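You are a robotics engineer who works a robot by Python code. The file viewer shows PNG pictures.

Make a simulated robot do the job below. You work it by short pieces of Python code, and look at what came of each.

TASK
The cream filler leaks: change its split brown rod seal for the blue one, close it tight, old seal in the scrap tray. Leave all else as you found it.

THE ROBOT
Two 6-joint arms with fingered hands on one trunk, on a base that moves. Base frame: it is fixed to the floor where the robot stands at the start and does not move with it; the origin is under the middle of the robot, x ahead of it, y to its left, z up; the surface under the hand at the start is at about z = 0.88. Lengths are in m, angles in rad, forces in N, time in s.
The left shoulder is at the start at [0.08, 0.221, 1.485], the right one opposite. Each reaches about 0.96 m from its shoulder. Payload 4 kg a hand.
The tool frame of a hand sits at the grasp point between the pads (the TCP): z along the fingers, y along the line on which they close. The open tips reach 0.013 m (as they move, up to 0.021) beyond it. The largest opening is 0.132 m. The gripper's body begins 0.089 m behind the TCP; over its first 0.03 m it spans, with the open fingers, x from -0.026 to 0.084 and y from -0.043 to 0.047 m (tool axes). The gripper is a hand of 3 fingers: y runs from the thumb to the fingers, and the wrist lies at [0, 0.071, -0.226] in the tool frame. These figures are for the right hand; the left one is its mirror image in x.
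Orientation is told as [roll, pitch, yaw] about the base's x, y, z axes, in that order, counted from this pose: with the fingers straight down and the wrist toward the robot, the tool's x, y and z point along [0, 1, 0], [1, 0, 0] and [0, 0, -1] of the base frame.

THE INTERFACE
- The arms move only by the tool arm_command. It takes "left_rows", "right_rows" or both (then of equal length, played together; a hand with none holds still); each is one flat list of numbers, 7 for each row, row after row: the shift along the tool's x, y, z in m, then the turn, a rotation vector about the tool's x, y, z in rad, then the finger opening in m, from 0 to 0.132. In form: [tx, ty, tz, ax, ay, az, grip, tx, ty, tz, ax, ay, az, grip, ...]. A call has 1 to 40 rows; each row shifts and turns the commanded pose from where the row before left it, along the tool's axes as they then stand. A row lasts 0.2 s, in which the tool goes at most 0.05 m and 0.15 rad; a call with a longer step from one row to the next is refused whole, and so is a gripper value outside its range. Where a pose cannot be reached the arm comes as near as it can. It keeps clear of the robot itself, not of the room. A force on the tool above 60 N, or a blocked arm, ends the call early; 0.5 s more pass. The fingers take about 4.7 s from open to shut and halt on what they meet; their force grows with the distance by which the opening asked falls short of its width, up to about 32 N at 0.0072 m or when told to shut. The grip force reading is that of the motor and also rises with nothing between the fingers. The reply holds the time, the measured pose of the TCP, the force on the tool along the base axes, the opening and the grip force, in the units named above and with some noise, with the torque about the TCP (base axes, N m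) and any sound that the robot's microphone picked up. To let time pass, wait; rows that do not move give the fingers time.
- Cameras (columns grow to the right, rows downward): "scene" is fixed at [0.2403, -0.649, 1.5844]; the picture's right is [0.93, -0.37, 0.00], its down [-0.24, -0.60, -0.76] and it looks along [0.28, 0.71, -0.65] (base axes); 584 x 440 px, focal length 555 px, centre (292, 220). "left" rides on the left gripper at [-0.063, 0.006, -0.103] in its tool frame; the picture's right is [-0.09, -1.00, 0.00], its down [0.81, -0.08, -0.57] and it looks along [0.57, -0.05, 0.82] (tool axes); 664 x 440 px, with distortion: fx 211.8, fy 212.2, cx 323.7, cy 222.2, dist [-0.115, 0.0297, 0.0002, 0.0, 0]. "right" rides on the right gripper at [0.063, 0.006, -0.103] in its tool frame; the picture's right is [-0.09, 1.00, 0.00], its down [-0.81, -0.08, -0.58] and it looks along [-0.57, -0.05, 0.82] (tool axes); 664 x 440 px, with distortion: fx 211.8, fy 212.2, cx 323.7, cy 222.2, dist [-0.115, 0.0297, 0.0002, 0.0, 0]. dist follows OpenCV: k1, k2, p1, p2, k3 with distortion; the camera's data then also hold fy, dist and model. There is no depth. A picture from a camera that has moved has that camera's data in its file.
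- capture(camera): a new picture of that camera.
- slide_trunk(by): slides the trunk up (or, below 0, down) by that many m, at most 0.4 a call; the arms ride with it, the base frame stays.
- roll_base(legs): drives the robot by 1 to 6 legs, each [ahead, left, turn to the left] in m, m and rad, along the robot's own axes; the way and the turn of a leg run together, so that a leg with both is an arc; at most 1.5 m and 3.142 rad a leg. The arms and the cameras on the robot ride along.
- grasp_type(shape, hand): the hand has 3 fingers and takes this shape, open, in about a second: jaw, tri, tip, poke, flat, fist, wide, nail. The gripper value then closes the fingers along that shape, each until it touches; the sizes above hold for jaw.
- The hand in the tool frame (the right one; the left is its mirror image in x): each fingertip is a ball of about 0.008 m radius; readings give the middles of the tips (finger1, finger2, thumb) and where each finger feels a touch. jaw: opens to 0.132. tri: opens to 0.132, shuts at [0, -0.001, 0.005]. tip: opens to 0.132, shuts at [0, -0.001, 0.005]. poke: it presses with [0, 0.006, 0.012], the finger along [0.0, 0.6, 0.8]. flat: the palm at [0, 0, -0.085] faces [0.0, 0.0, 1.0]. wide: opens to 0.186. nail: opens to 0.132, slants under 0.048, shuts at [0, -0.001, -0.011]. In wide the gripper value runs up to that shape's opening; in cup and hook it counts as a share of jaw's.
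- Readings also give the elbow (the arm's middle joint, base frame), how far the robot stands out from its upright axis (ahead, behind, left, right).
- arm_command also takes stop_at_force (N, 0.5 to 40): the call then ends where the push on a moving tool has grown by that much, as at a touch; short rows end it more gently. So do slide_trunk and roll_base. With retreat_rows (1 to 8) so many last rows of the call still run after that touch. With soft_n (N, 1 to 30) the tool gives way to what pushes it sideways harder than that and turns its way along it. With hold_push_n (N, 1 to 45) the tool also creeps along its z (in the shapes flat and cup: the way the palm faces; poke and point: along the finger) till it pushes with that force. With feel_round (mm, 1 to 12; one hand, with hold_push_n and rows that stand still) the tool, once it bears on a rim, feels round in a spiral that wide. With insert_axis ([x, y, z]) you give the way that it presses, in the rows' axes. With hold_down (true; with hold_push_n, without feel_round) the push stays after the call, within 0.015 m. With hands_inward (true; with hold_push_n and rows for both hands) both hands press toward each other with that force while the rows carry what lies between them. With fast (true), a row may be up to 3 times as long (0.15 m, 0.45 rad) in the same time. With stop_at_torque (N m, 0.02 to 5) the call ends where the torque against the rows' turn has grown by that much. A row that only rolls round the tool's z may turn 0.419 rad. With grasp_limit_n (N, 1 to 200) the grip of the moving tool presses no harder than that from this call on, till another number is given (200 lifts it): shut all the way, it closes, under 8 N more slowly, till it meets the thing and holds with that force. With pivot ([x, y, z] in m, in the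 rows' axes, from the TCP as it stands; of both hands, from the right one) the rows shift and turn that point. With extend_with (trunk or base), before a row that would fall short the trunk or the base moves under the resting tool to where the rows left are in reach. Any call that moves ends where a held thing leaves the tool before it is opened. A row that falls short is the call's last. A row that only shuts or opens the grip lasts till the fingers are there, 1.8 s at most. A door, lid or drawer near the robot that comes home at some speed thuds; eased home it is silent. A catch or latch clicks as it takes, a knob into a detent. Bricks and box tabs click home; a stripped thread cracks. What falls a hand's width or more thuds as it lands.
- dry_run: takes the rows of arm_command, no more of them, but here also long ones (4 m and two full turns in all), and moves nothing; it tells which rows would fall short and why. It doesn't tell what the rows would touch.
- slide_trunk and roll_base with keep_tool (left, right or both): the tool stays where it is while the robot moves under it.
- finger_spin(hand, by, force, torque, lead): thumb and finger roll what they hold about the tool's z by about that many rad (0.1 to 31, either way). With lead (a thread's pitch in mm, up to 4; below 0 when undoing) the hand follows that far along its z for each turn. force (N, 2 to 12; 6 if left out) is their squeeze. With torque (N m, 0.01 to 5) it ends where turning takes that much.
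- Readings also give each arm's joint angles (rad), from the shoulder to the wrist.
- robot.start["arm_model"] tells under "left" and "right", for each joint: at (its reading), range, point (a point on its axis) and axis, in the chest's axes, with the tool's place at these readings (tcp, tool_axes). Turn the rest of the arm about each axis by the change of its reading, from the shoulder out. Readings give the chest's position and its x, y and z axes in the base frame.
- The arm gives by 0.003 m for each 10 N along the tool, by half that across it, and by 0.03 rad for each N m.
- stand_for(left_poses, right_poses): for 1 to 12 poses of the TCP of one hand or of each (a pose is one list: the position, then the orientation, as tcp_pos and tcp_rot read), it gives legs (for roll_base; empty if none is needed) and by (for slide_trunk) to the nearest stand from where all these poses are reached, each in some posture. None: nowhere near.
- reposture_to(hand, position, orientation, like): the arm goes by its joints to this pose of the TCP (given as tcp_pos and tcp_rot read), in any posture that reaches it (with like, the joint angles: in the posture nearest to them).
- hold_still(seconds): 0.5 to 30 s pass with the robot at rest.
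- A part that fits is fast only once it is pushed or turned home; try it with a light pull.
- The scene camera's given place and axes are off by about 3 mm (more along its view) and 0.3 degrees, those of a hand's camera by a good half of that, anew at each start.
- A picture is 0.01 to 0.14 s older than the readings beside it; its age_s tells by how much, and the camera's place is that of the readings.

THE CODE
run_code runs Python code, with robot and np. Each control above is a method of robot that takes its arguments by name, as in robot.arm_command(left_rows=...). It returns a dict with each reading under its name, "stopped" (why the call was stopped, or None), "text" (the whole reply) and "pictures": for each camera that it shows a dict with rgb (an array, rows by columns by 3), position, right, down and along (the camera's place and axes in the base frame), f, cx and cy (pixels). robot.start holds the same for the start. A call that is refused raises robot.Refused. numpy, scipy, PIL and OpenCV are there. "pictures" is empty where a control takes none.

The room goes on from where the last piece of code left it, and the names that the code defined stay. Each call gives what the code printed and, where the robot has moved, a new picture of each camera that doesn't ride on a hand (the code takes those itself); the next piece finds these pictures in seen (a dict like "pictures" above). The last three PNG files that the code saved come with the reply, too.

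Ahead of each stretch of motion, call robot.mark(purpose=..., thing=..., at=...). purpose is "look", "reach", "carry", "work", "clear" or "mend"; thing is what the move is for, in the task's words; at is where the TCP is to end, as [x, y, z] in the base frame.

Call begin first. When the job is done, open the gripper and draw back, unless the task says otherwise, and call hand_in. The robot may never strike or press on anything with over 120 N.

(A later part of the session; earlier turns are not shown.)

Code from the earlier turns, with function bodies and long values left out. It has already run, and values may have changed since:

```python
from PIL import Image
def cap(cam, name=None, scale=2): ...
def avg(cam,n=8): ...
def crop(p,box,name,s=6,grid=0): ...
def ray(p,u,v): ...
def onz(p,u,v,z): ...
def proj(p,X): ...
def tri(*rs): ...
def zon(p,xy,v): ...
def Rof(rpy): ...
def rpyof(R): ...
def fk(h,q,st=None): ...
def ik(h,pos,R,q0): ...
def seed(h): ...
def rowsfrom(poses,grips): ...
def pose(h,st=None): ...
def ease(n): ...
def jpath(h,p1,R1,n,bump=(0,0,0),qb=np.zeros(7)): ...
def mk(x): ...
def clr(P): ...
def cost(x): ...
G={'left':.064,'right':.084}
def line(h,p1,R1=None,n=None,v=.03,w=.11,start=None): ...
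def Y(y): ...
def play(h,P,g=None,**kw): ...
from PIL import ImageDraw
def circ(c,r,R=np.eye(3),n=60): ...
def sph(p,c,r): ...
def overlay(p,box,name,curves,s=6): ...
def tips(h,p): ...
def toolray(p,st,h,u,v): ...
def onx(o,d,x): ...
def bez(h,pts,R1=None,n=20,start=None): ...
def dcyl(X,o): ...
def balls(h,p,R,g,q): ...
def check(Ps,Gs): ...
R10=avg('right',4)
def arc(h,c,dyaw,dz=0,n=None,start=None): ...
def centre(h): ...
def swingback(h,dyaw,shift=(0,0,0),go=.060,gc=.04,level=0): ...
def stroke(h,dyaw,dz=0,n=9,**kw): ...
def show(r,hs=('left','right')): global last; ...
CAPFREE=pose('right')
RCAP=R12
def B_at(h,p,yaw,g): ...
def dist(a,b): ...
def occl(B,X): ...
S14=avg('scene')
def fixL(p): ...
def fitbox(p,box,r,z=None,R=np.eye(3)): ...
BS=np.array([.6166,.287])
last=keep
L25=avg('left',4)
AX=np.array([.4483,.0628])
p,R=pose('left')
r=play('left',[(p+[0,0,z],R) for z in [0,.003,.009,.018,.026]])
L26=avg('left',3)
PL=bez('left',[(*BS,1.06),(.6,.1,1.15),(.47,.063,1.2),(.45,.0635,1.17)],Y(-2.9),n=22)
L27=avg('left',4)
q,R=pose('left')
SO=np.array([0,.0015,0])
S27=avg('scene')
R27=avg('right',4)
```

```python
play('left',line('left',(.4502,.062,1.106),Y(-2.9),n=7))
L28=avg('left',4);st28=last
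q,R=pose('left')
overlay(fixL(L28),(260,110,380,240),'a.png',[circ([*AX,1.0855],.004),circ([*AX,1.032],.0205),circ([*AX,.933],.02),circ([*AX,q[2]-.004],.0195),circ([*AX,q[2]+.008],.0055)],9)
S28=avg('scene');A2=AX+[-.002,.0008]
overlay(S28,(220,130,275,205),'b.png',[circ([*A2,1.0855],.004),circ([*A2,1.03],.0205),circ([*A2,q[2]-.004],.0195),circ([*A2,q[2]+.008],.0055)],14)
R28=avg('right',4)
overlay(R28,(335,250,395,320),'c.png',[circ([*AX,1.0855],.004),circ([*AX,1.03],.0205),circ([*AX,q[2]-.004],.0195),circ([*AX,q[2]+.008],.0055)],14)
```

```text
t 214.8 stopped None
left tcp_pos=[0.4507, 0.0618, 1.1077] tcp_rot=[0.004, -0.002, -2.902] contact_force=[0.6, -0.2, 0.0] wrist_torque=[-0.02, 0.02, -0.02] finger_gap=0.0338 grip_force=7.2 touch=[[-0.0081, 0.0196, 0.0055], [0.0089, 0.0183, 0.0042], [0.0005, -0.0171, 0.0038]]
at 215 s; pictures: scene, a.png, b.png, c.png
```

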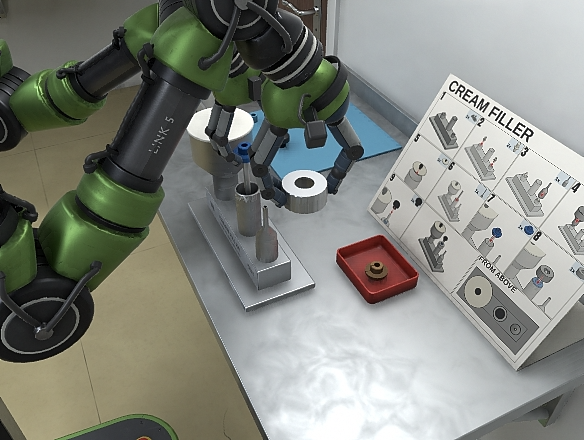

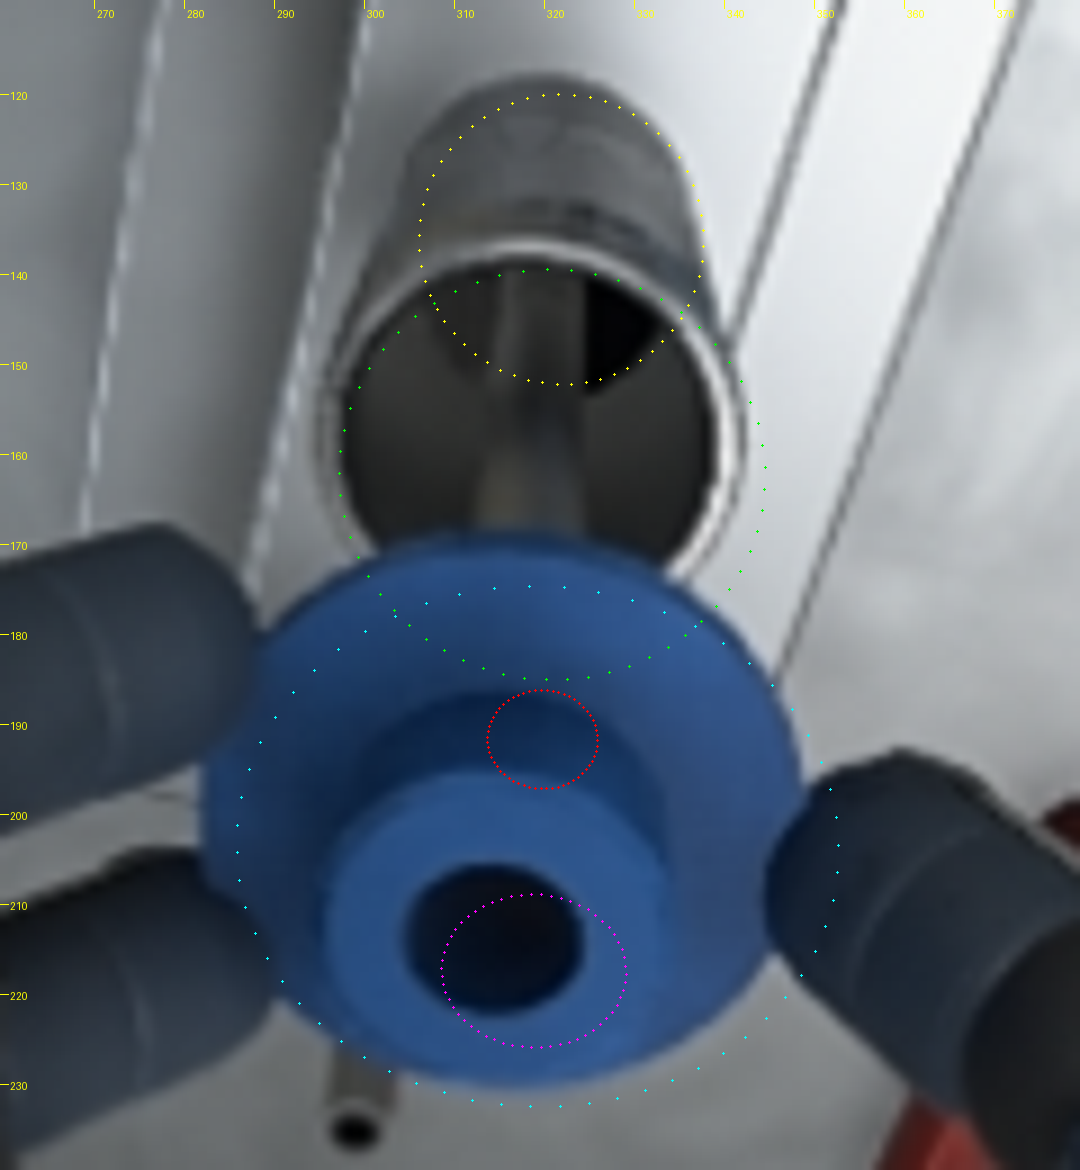

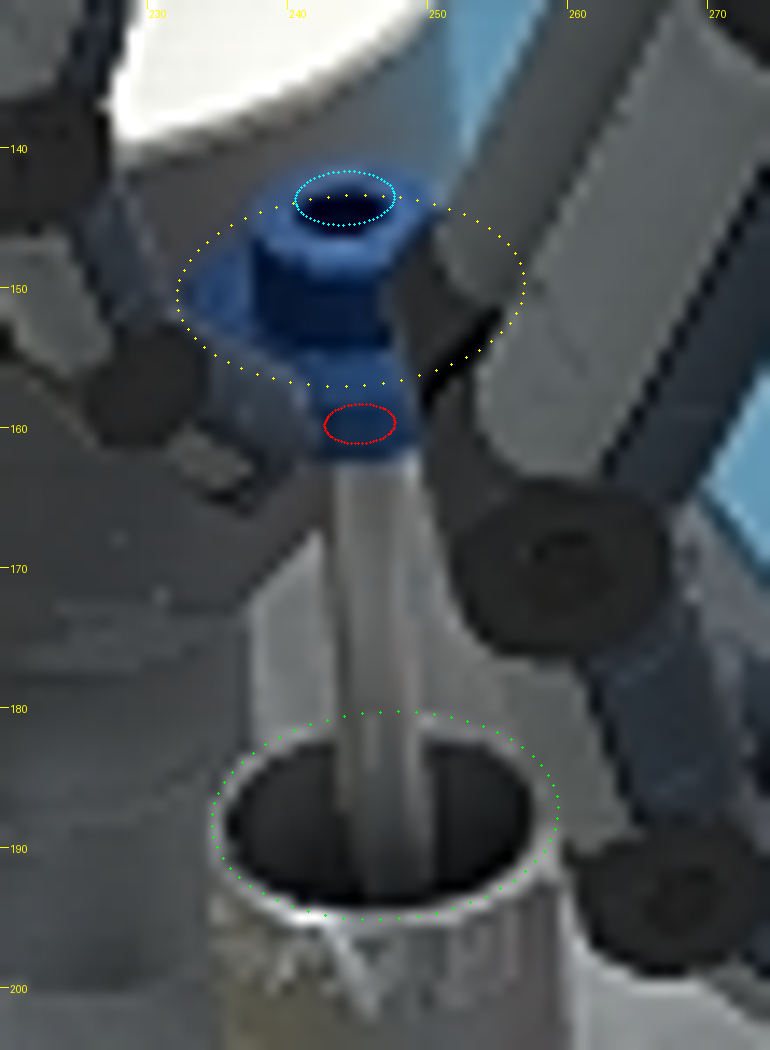

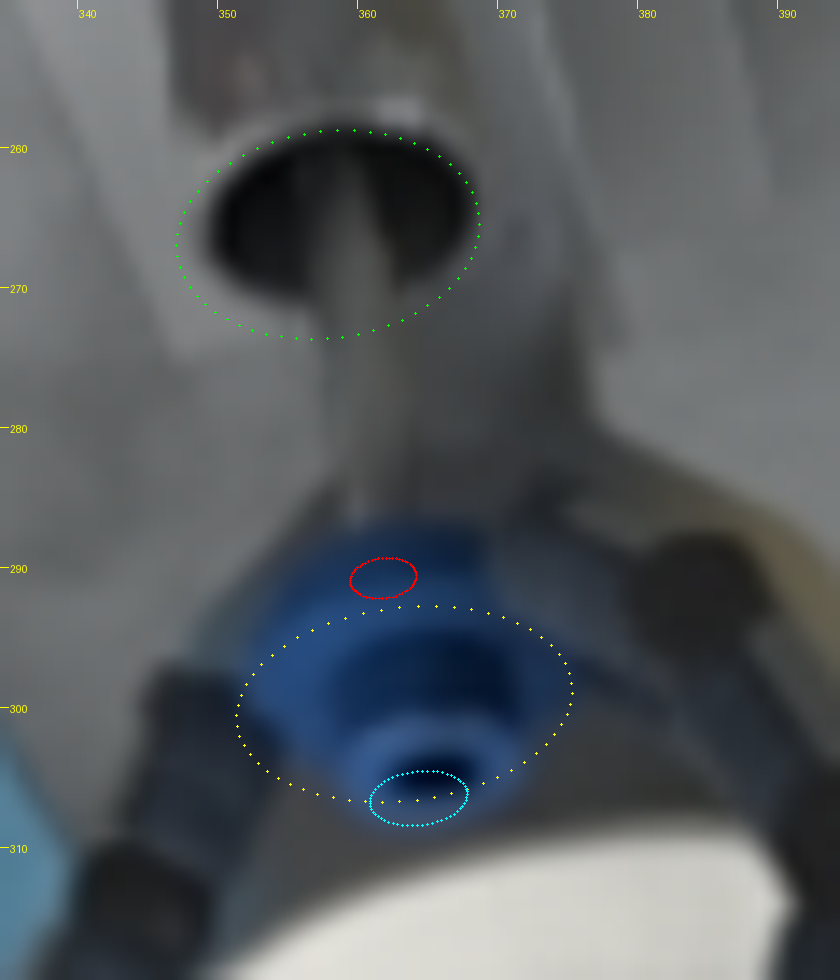

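```python
p,R=pose('left')
zs=[0,.003,.005,.007,.009,.012,.016,.021,.026,.031,.036,.041,.046,.051,.055,.058,.06,.062,.064,.066,.068,.07,.072]
r=play('left',[(p-[0,0,z],R) for z in zs],stop_at_force=3)
def views(tag=''):
    global LL,RR,SS_
    LL=avg('left',4);crop(LL,(250,130,390,290),'a.png',6,10)
    SS_=avg('scene');crop(SS_,(215,135,285,215),'b.png',10,10)
    RR=avg('right',4);crop(RR,(330,240,400,315),'c.png',10,10)
views()
```

```text
t 220.0 stopped stopped in row 22 (left hand): the force on the tool changed by as much as was asked; the commanded pose now lies on the row's line, as far along as the tool got
left tcp_pos=[0.4492, 0.0614, 1.0374] tcp_rot=[0.004, -0.002, -2.902] contact_force=[-0.1, 0.0, 0.3] wrist_torque=[0.02, 0.0, 0.02] finger_gap=0.034 grip_force=8.6 touch=[[-0.0077, 0.0203, 0.0069], [0.0086, 0.0186, 0.0051], [-0.0002, -0.0177, 0.0043]]
at 220 s; pictures: scene, a.png, b.png, c.png
```

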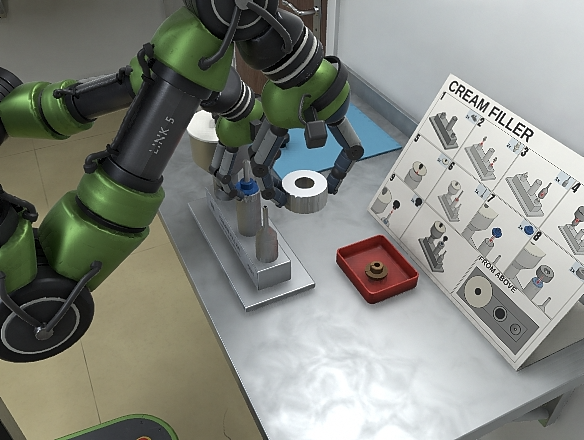

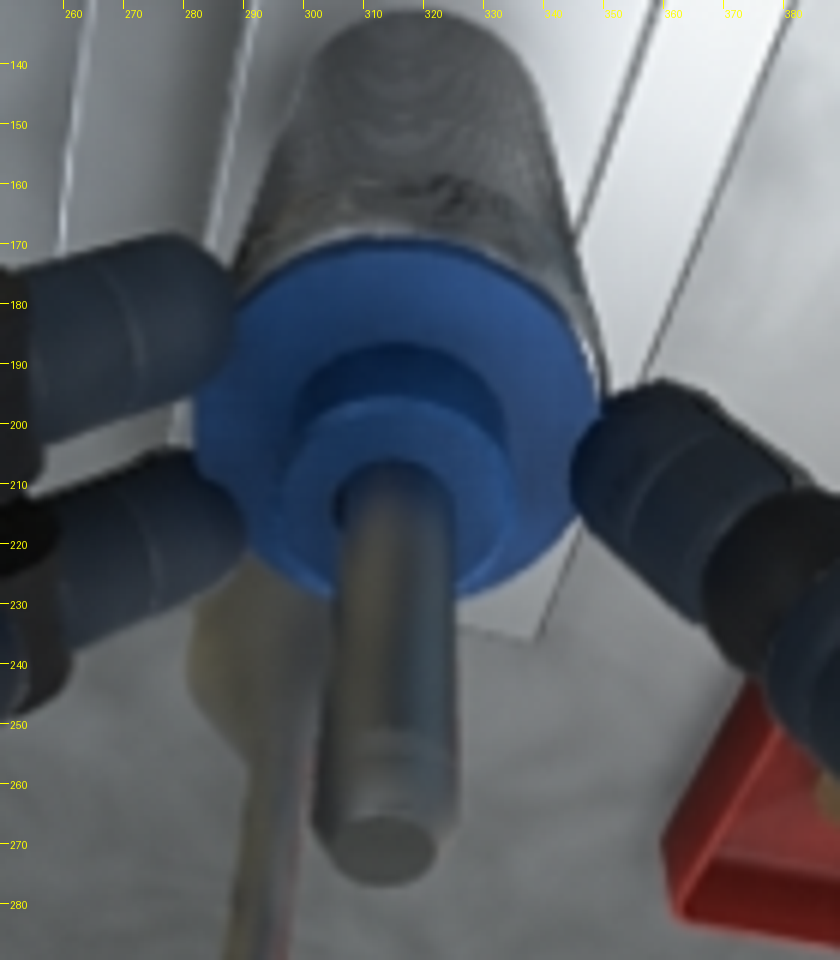

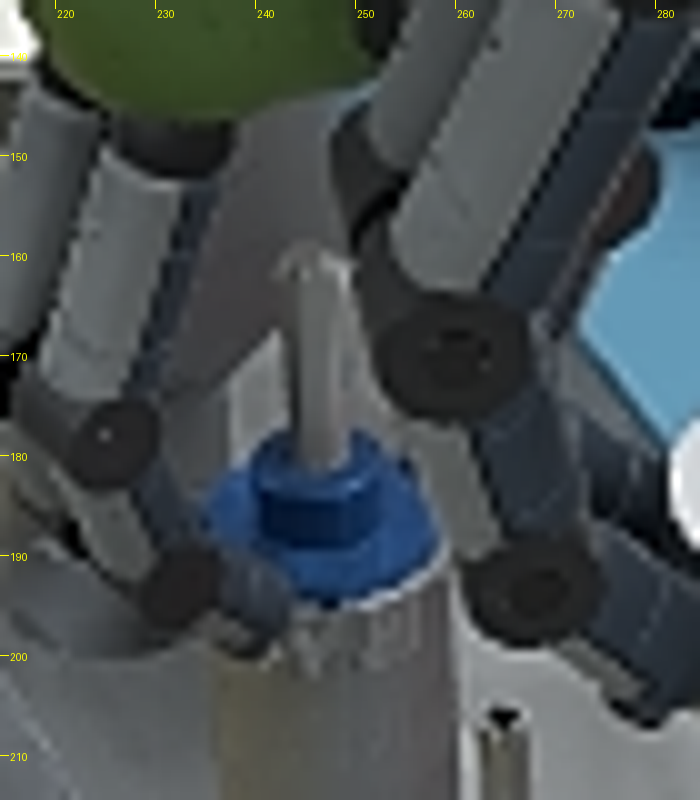

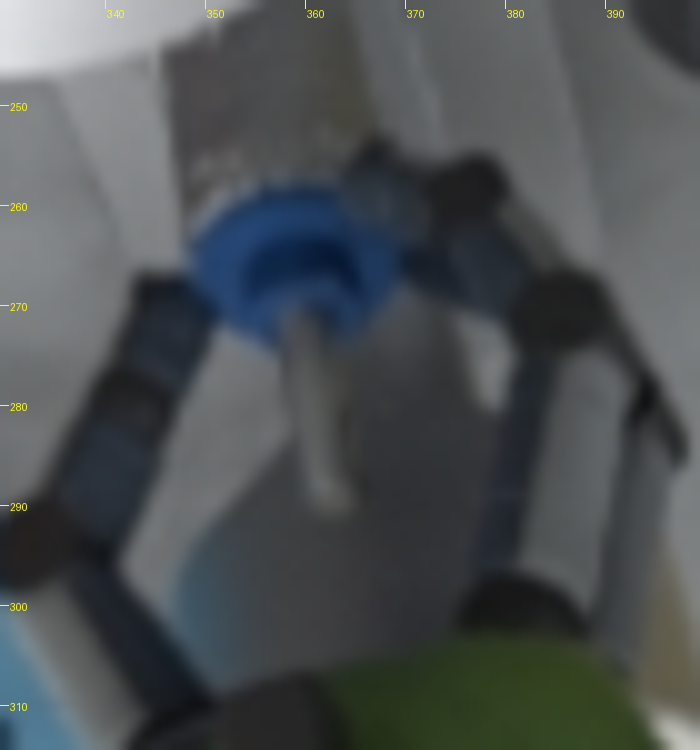

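```python
KN=np.array([.6257,.3682])
p,R=pose('left')
P=[(p,R)]*4+[(p+[0,0,z],R) for z in (.005,.016,.033)]
P+=bez('left',[(p[0],p[1],1.18),(.62,.08,1.16),(.625,.36,1.08),(*KN,.945)],Y(-2.5),n=19,start=P[-1])[3:]
gl=[.038,.044,.049]+[.052]*(len(P)-4)
check(dict(left=[P[0]]+P[6:]),dict(left=gl[5:]))
print([round(float(np.linalg.norm(a[0]-b[0])),3) for a,b in zip(P[1:],P[:-1])])
```

```text
left ik 0.0 {'hopper': 0.038, 'hknob': 0.045, 'rod': 0.017, 'cap': 0.022, 'nozzle': 0.052} card 0.261
between arms 0.116
every row is in reach
left 
[0.0, 0.0, 0.0, 0.005, 0.011, 0.017, 0.038, 0.03, 0.032, 0.033, 0.033, 0.033, 0.033, 0.033, 0.033, 0.033, 0.033, 0.033, 0.033, 0.03, 0.021, 0.013, 0.004]
at 220 s; pictures: scene
```

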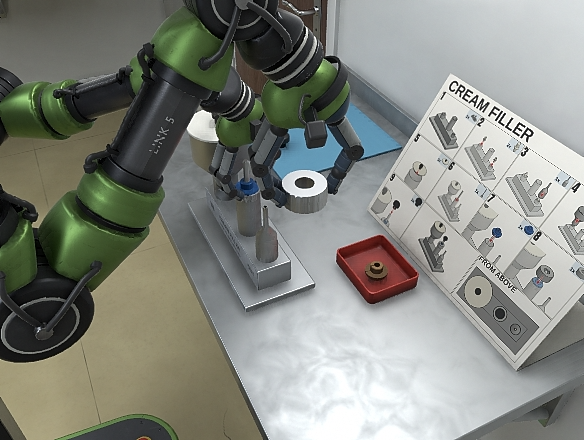

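```python
robot.mark(purpose='clear',thing='blue rod seal',at=[*KN,.945])
play('left',P,gl)
S30=avg('scene')
a=np.hstack([S14['rgb'][150:210,225:270],S30['rgb'][150:210,225:270]]);Image.fromarray(a).resize((1080,720),Image.BICUBIC).save('b.png')
print(CAPFREE[0],rpyof(CAPFREE[1]))
CP=np.array([.4478,.0642])
PR=bez('right',[(.446,0,1.2),(*CP,1.19),(*CP,1.11)],Y(3.56),n=14)
check(dict(right=PR),dict(right=[.046]*14))
robot.mark(purpose='carry',thing='knurled cap, onto the barrel',at=[*CP,1.039])
play('right',PR)
R31=avg('right',4);crop(R31,(220,100,440,300),'a.png',5,10)
```

```text
t 226.4 stopped None
left tcp_pos=[0.6257, 0.3687, 0.9445] tcp_rot=[-0.003, -0.005, -2.497] contact_force=[0.1, 0.7, -0.5] wrist_torque=[-0.01, 0.01, 0.0] finger_gap=0.0518 grip_force=0.0
[0.4473 0.0643 1.0428] [ 0.003  0.003 -2.718]
right ik 0.0 {'hopper': 0.043, 'hknob': 0.08, 'rod': 0.023, 'cap': 0.061, 'nozzle': 0.072} card 0.3
between arms 0.143
every row is in reach
right 
t 229.6 stopped None
right tcp_pos=[0.4486, 0.0637, 1.1104] tcp_rot=[0.003, 0.002, -2.725] contact_force=[-0.5, -0.4, -0.6] wrist_torque=[-0.01, 0.01, 0.02] finger_gap=0.0453 grip_force=25.1 touch=[[0.0095, 0.0253, 0.005], [-0.0092, 0.0246, 0.0054], [0.0007, -0.0259, 0.0042]]
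at 230 s; pictures: scene, b.png, a.png
```

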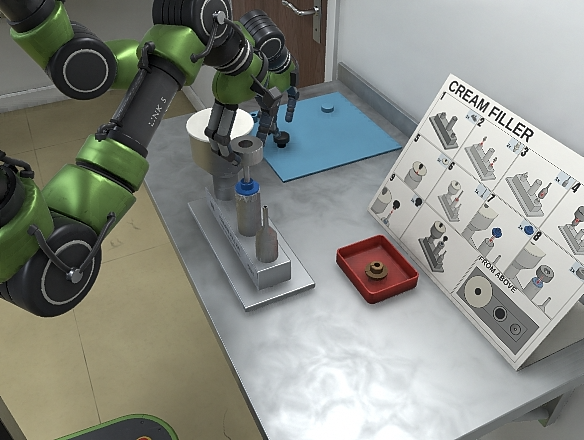

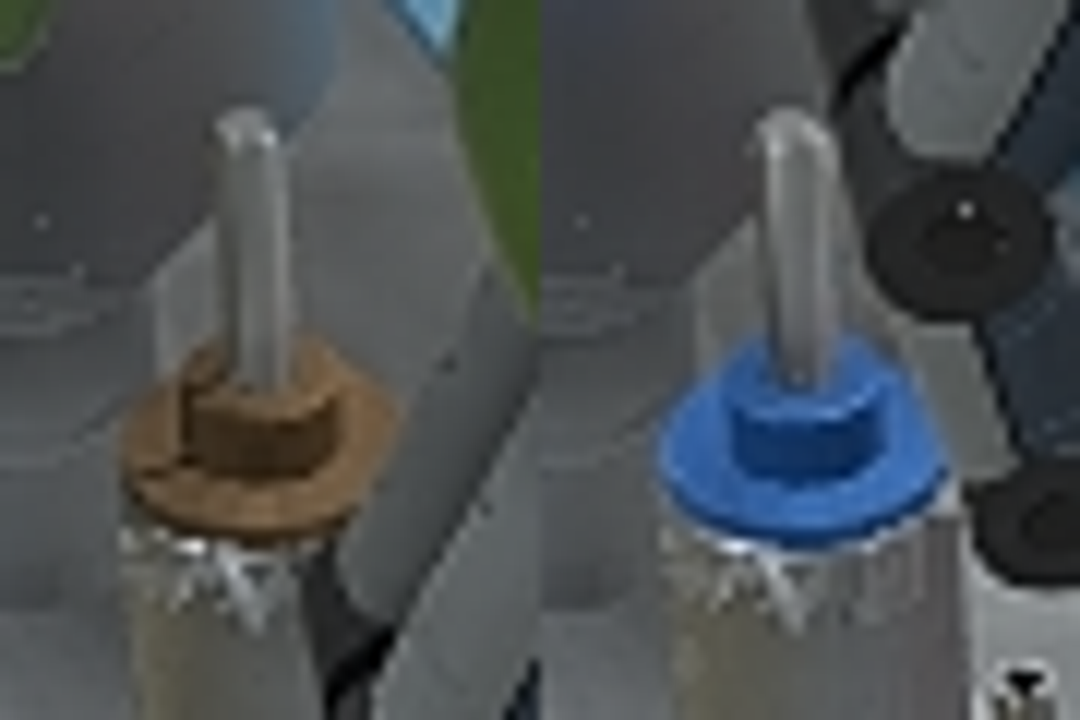

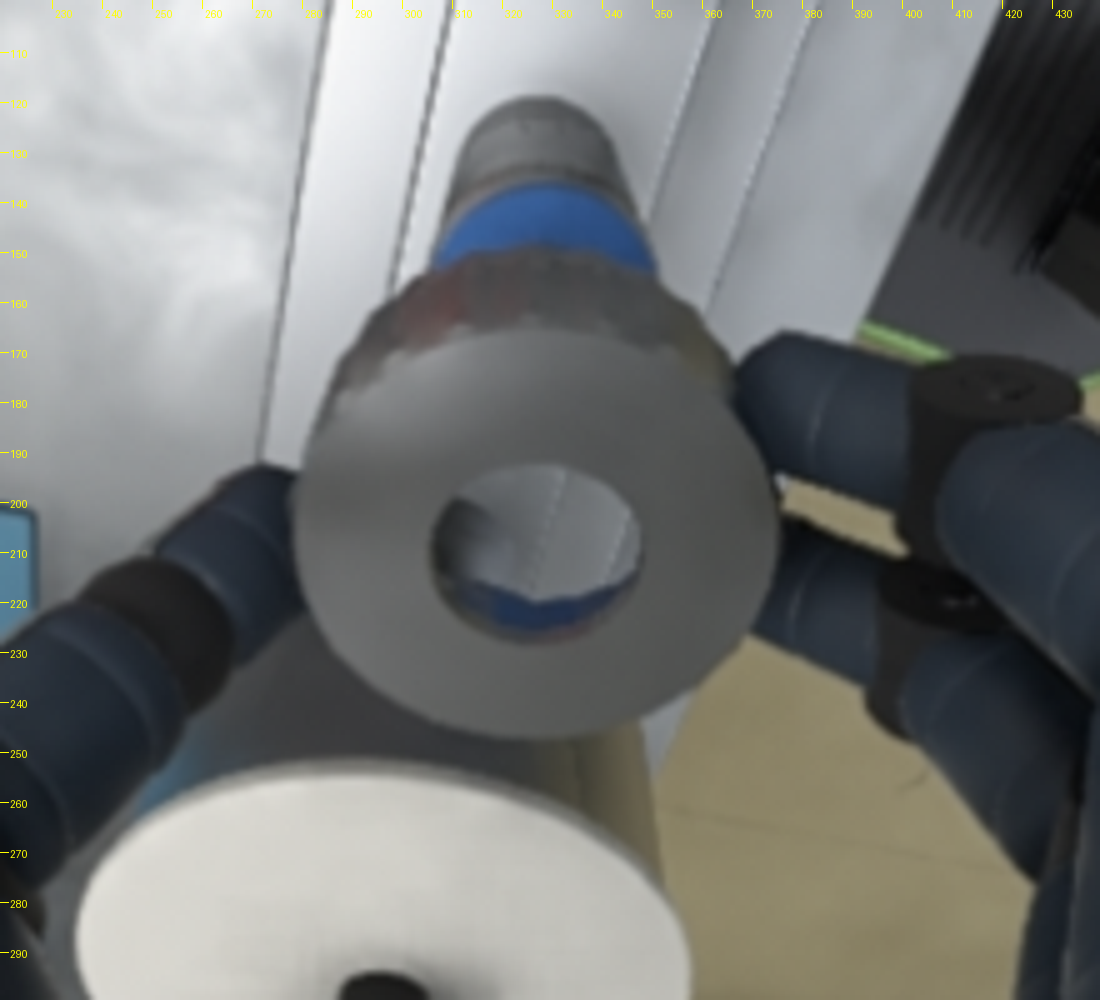

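```python
play('right',line('right',(.4474,.0639,1.054),Y(3.56),n=6))
R32=avg('right',4)
a=np.hstack([RCAP['rgb'][115:285,270:390],R32['rgb'][115:285,270:390]]);im=Image.fromarray(a).resize((1440,1020),Image.BICUBIC);d=ImageDraw.Draw(im)
for x in (0,720): d.line([(x+57.5*6,0),(x+57.5*6,1020)],fill=(255,0,0))
im.save('a.png')
```

```text
t 231.2 stopped None
right tcp_pos=[0.4468, 0.0652, 1.0535] tcp_rot=[0.001, 0.004, -2.725] contact_force=[0.1, -0.2, -1.1] wrist_torque=[-0.01, 0.0, 0.03] finger_gap=0.0453 grip_force=24.8 touch=[[0.0087, 0.0262, 0.0047], [-0.01, 0.0238, 0.005], [0.0009, -0.0257, 0.0038]]
at 231 s; pictures: scene, a.png
```

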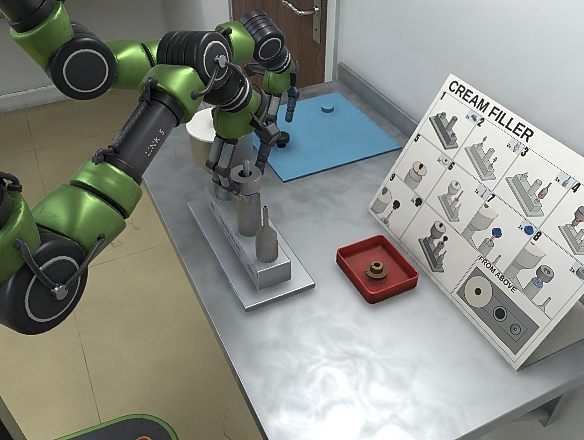

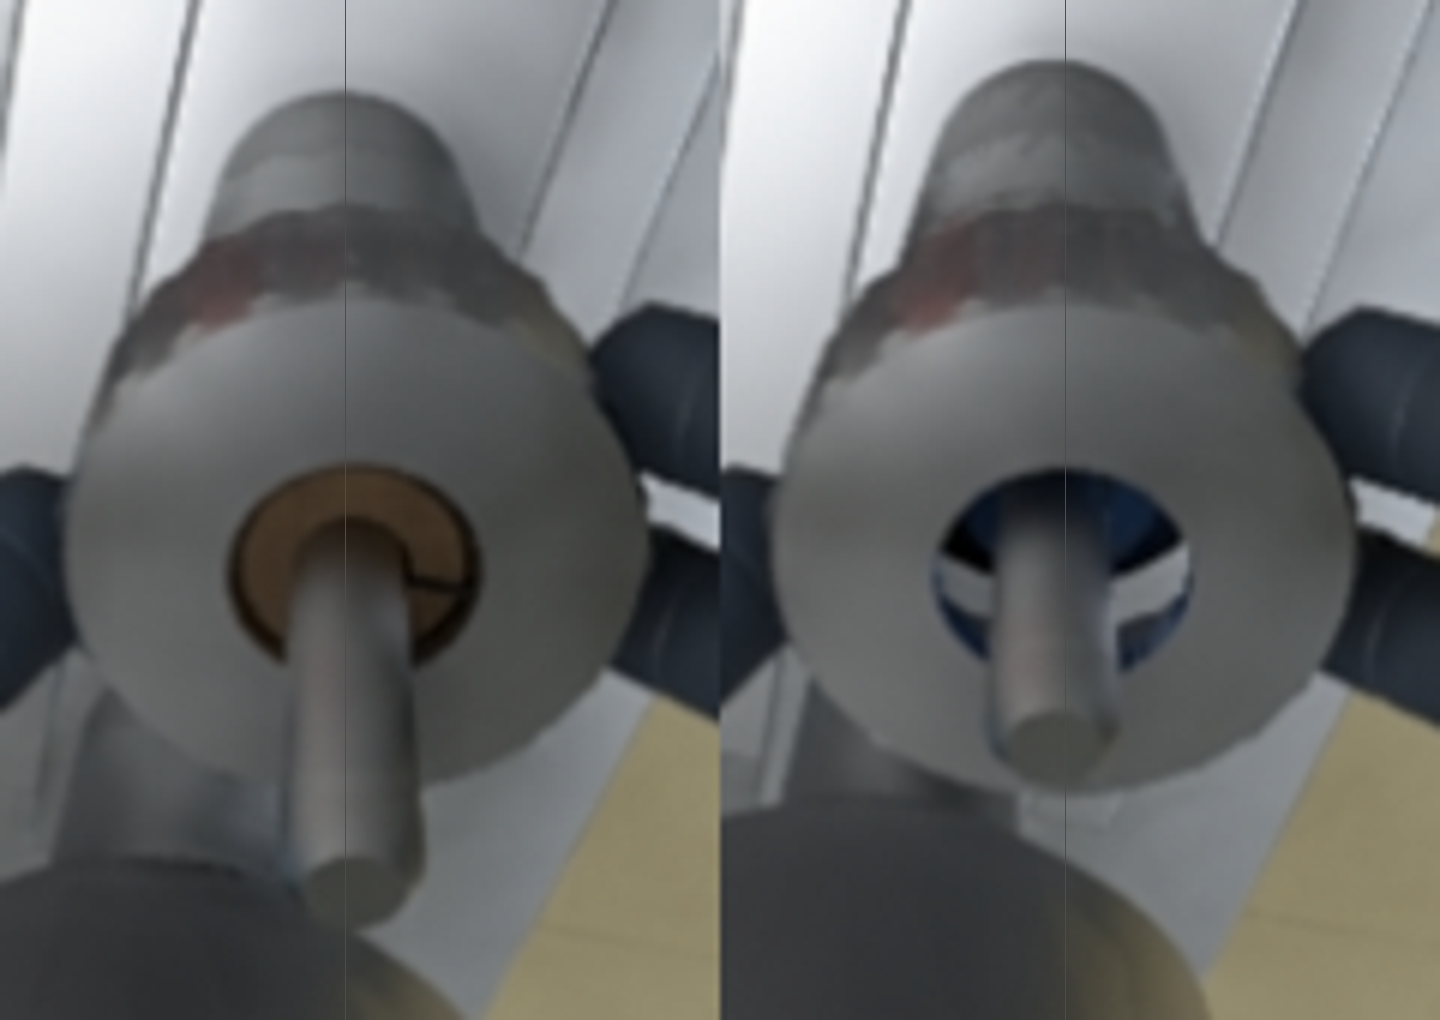

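```python
def onzt(u,v,z):
    o,d=toolray(R32,last,'right',u,v);return o+d*(z-o[2])/d[2]
for n,(a,b,z) in dict(rod=((270+358/6-.5,115+895/6-.5),(270+333/6-.5,115+748/6-.5),1.085),base=((270+343/6-.5,115+90/6-.5),(270+332/6-.5,115+59/6-.5),.933)).items():
    print(n,onzt(*a,1.0425-z),onzt(*b,1.0535-z))
print('hole',onzt(270+356/6-.5,115+570/6-.5,-.005),onzt(270+342/6-.5,115+573/6-.5,-.005))
```

```text
rod [ 0.0034  0.0018 -0.0425] [ 0.0067  0.0005 -0.0315]
base [0.0226 0.0043 0.1095] [0.0255 0.0029 0.1205]
hole [ 0.0048  0.0025 -0.005 ] [ 0.0046  0.0013 -0.005 ]
at 231 s; pictures: none, as the robot has not moved
```

```python
p,R=pose('right');d=R@[.0028,-.0002,0]
P=[(p,R),(p+d*.6-[0,0,.0005],R),(p+d-[0,0,.001],R)]+[(p+d-[0,0,z],R) for z in (.003,.005,.007,.009,.011,.013,.015,.0165,.018,.0195)]
r=play('right',P,stop_at_force=5)
R33=avg('right',4)
def pair(A_,B_):
    a=np.hstack([A_['rgb'][115:295,270:390],B_['rgb'][115:295,270:390]]);Image.fromarray(a).resize((1200,900),Image.BICUBIC).save('a.png')
pair(RCAP,R33)
```

```text
t 234.0 stopped stopped in row 11 (right hand): the force on the tool changed by as much as was asked; the commanded pose now lies on the row's line, as far along as the tool got
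right tcp_pos=[0.4479, 0.063, 1.0363] tcp_rot=[0.002, 0.005, -2.724] contact_force=[2.0, 2.9, -1.0] wrist_torque=[0.04, -0.04, -0.02] finger_gap=0.046 grip_force=25.5 touch=[[0.0085, 0.0258, 0.0045], [-0.0102, 0.0238, 0.0043], [0.001, -0.0259, 0.0033]]
at 234 s; pictures: scene, a.png
```

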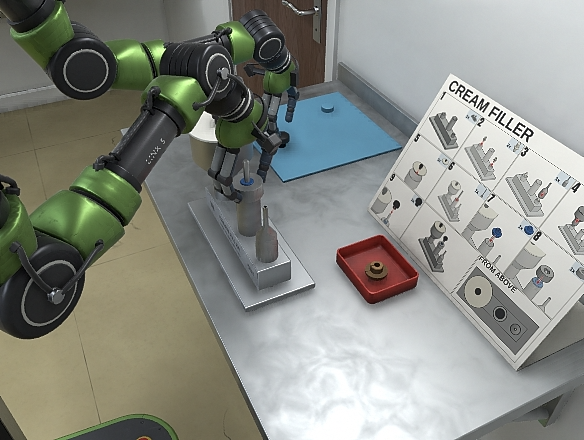

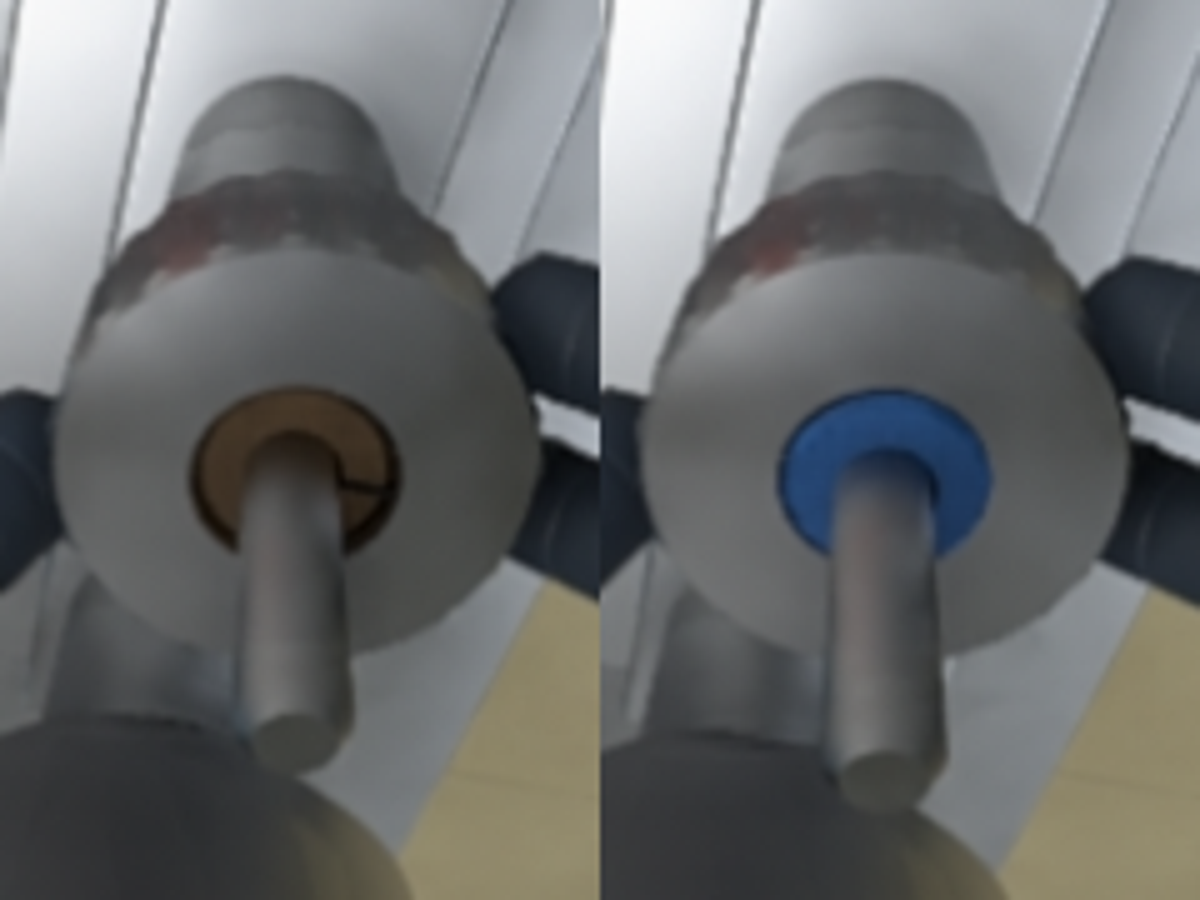

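```python
robot.mark(purpose='work',thing='knurled cap, screw tight',at=[.4485,.0635,1.028])
def stroke_in(dyaw=-1.03,pre=(0,0,0),dz=-.0005,n=9,**kw):
    h='right';p,R=pose(h);pre=R.T@np.array(pre)
    rows=[[0,0,-dz*d,0,0,-dyaw*d,G[h]] for d in np.diff(ease(n))]
    rows[0][:3]=list(np.array(rows[0][:3])+pre)
    r=robot.arm_command(right_rows=[float(x) for x in np.ravel(rows)],**kw);show(r,[h]);return r
r=stroke_in(pre=(.0003,.0004,-.0015),stop_at_torque=.35);nin=1
if not r['stopped']:
    swingback('right',1.03,(.0003,0,.001))
    r=stroke_in(pre=(0,0,-.001),stop_at_torque=.35);nin+=1
if not r['stopped']:
    swingback('right',1.03,(0,0,.001))
    r=stroke_in(pre=(0,0,0),stop_at_torque=.35);nin+=1
R34=avg('right',4);pair(R10,R34)
```

```text
t 236.2 stopped None
right tcp_pos=[0.4487, 0.0617, 1.0364] tcp_rot=[-0.002, 0.002, 2.533] contact_force=[1.9, 2.2, 3.9] wrist_torque=[-0.04, -0.1, 0.01] finger_gap=0.0459 grip_force=26.5 touch=[[0.0088, 0.0259, 0.005], [-0.0095, 0.0245, 0.0034], [0.0016, -0.025, 0.0044]]
t 241.3 stopped None
right tcp_pos=[0.449, 0.0631, 1.0343] tcp_rot=[-0.003, -0.003, -2.725] contact_force=[0.1, -0.3, 0.4] mean force=[-0.36, 0.13, 0.28] wrist_torque=[-0.06, 0.08, -0.02] finger_gap=0.0453 grip_force=25.4 touch=[[0.0104, 0.0265, 0.0045], [-0.0095, 0.0271, 0.0049], [-0.001, -0.0238, 0.0024]]
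t 243.6 stopped None
right tcp_pos=[0.4487, 0.0619, 1.0334] tcp_rot=[0.003, -0.005, 2.531] contact_force=[-0.2, -2.9, -0.1] wrist_torque=[0.03, 0.07, 0.05] finger_gap=0.0453 grip_force=24.5 touch=[[0.0102, 0.0246, 0.0052], [-0.0089, 0.0259, 0.0053], [-0.0006, -0.0246, 0.0032]]
t 247.8 stopped None
right tcp_pos=[0.4483, 0.0627, 1.0347] tcp_rot=[-0.003, -0.004, -2.722] contact_force=[2.5, 0.4, 1.3] mean force=[2.25, 1.09, -0.01] wrist_torque=[-0.03, 0.07, 0.04] finger_gap=0.0458 grip_force=25.6 touch=[[0.0092, 0.0255, 0.0052], [-0.0088, 0.0253, 0.0046], [-0.0004, -0.0245, 0.0027]]
t 250.2 stopped None
right tcp_pos=[0.4498, 0.0628, 1.0337] tcp_rot=[-0.004, -0.003, 2.526] contact_force=[3.6, -1.3, 0.1] wrist_torque=[0.04, 0.02, 0.02] finger_gap=0.0456 grip_force=25.3 touch=[[0.009, 0.0243, 0.0051], [-0.0096, 0.0249, 0.0051], [-0.0003, -0.0251, 0.0028]]
at 250 s; pictures: scene, a.png
```

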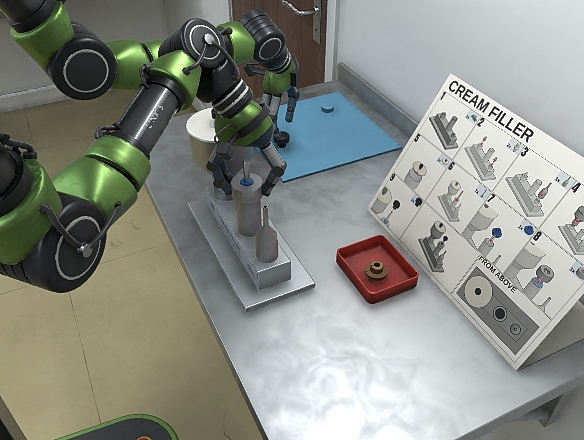

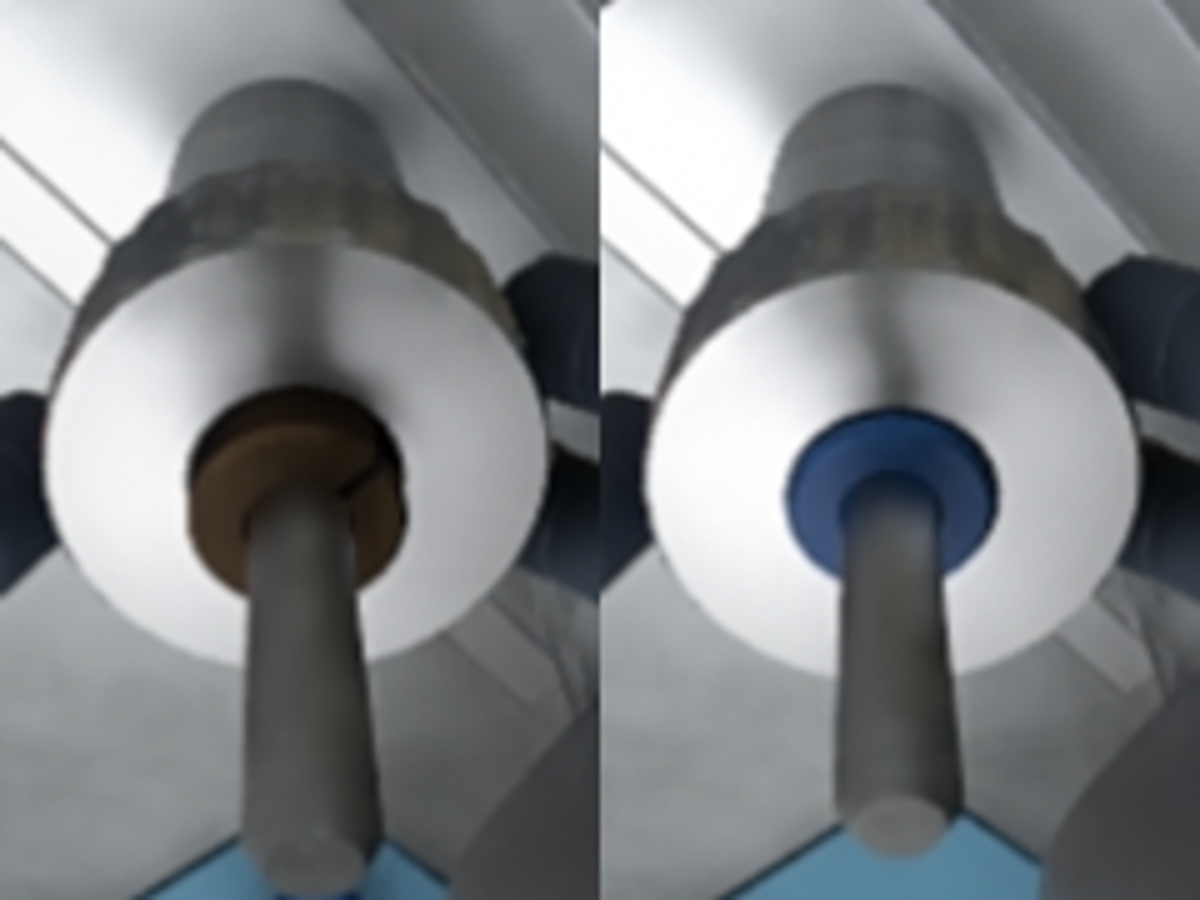

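```python
for k in range(5):
    swingback('right',1.03,(0,0,.0002))
    r=stroke_in(stop_at_torque=.35);nin+=1
    if r['stopped'] or 'heard' in r['text']: break
print(nin)
R34=avg('right',4);pair(R10,R34)
```

```text
t 254.2 stopped None
right tcp_pos=[0.4482, 0.0648, 1.0355] tcp_rot=[-0.002, -0.004, -2.722] contact_force=[1.5, 1.2, 0.0] mean force=[1.28, 1.48, -0.17] wrist_torque=[-0.09, 0.06, 0.03] finger_gap=0.0465 grip_force=29.3 touch=[[0.0105, 0.0256, 0.0048], [-0.0099, 0.0254, 0.0048], [0.0008, -0.0259, 0.0034]]
t 256.5 stopped None
right tcp_pos=[0.449, 0.0629, 1.0341] tcp_rot=[-0.005, -0.004, 2.528] contact_force=[2.5, 0.6, -0.6] wrist_torque=[0.05, 0.02, 0.06] finger_gap=0.0465 grip_force=29.2 touch=[[0.0109, 0.0258, 0.0057], [-0.0103, 0.0254, 0.005], [0.0004, -0.026, 0.0028]]
t 260.7 stopped None
right tcp_pos=[0.4489, 0.0628, 1.0341] tcp_rot=[0.0, -0.007, -2.727] contact_force=[1.7, -0.4, 0.3] mean force=[0.93, 0.51, -0.01] wrist_torque=[-0.02, 0.1, -0.03] finger_gap=0.0456 grip_force=25.7 touch=[[0.0105, 0.0251, 0.005], [-0.0091, 0.0266, 0.005], [-0.0001, -0.0253, 0.0027]]
t 263.0 stopped None
right tcp_pos=[0.4482, 0.0615, 1.0338] tcp_rot=[-0.004, -0.005, 2.532] contact_force=[2.7, -2.7, 1.8] wrist_torque=[0.04, 0.08, 0.02] finger_gap=0.0459 grip_force=25.0 touch=[[0.0106, 0.0254, 0.0054], [-0.0093, 0.0252, 0.0052], [0.0003, -0.0254, 0.0027]]
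t 267.9 stopped None
right tcp_pos=[0.45, 0.0628, 1.0323] tcp_rot=[-0.005, -0.004, -2.726] contact_force=[1.8, 0.1, -0.8] mean force=[1.62, 0.81, -0.74] wrist_torque=[-0.03, 0.1, 0.02] finger_gap=0.0461 grip_force=29.0 touch=[[0.0093, 0.0263, 0.0051], [-0.0101, 0.0261, 0.0048], [0.0, -0.0247, 0.0022]]
t 270.2 stopped None
right tcp_pos=[0.4484, 0.061, 1.0329] tcp_rot=[-0.001, -0.006, 2.532] contact_force=[1.3, -1.8, 0.5] wrist_torque=[0.02, 0.0, 0.06] finger_gap=0.0459 grip_force=26.4 touch=[[0.009, 0.0255, 0.0046], [-0.0099, 0.0248, 0.0047], [-0.0004, -0.0248, 0.0032]]
t 274.2 stopped None
right tcp_pos=[0.4486, 0.0623, 1.0325] tcp_rot=[-0.002, -0.005, -2.729] contact_force=[2.4, 1.2, -0.4] mean force=[2.09, 0.81, -0.33] wrist_torque=[-0.08, 0.12, -0.05] finger_gap=0.0467 grip_force=30.9 touch=[[0.0097, 0.0256, 0.0054], [-0.0093, 0.0254, 0.0042], [-0.0013, -0.0253, 0.0037]]
t 276.6 stopped None
right tcp_pos=[0.4485, 0.0623, 1.0321] tcp_rot=[-0.004, -0.003, 2.529] contact_force=[-0.1, -0.3, 0.2] wrist_torque=[0.03, 0.07, 0.04] finger_gap=0.0461 grip_force=27.5 touch=[[0.0103, 0.0248, 0.0052], [-0.0096, 0.0256, 0.0047], [-0.0005, -0.0263, 0.0032]]
t 281.1 stopped None
right tcp_pos=[0.4486, 0.0628, 1.0321] tcp_rot=[0.001, -0.002, -2.727] contact_force=[3.6, 1.0, 0.0] mean force=[2.76, 1.46, 0.07] wrist_torque=[-0.04, 0.07, 0.0] finger_gap=0.0452 grip_force=24.1 touch=[[0.0086, 0.025, 0.0044], [-0.0101, 0.0251, 0.0048], [-0.0002, -0.0255, 0.0035]]
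t 283.4 stopped None
right tcp_pos=[0.4479, 0.0632, 1.0323] tcp_rot=[-0.001, -0.004, 2.528] contact_force=[2.8, -1.8, 0.5] wrist_torque=[0.03, 0.03, 0.05] finger_gap=0.0451 grip_force=23.2 touch=[[0.0083, 0.0253, 0.0055], [-0.0102, 0.025, 0.005], [-0.0002, -0.0249, 0.003]]
8
at 283 s; pictures: scene, a.png
```

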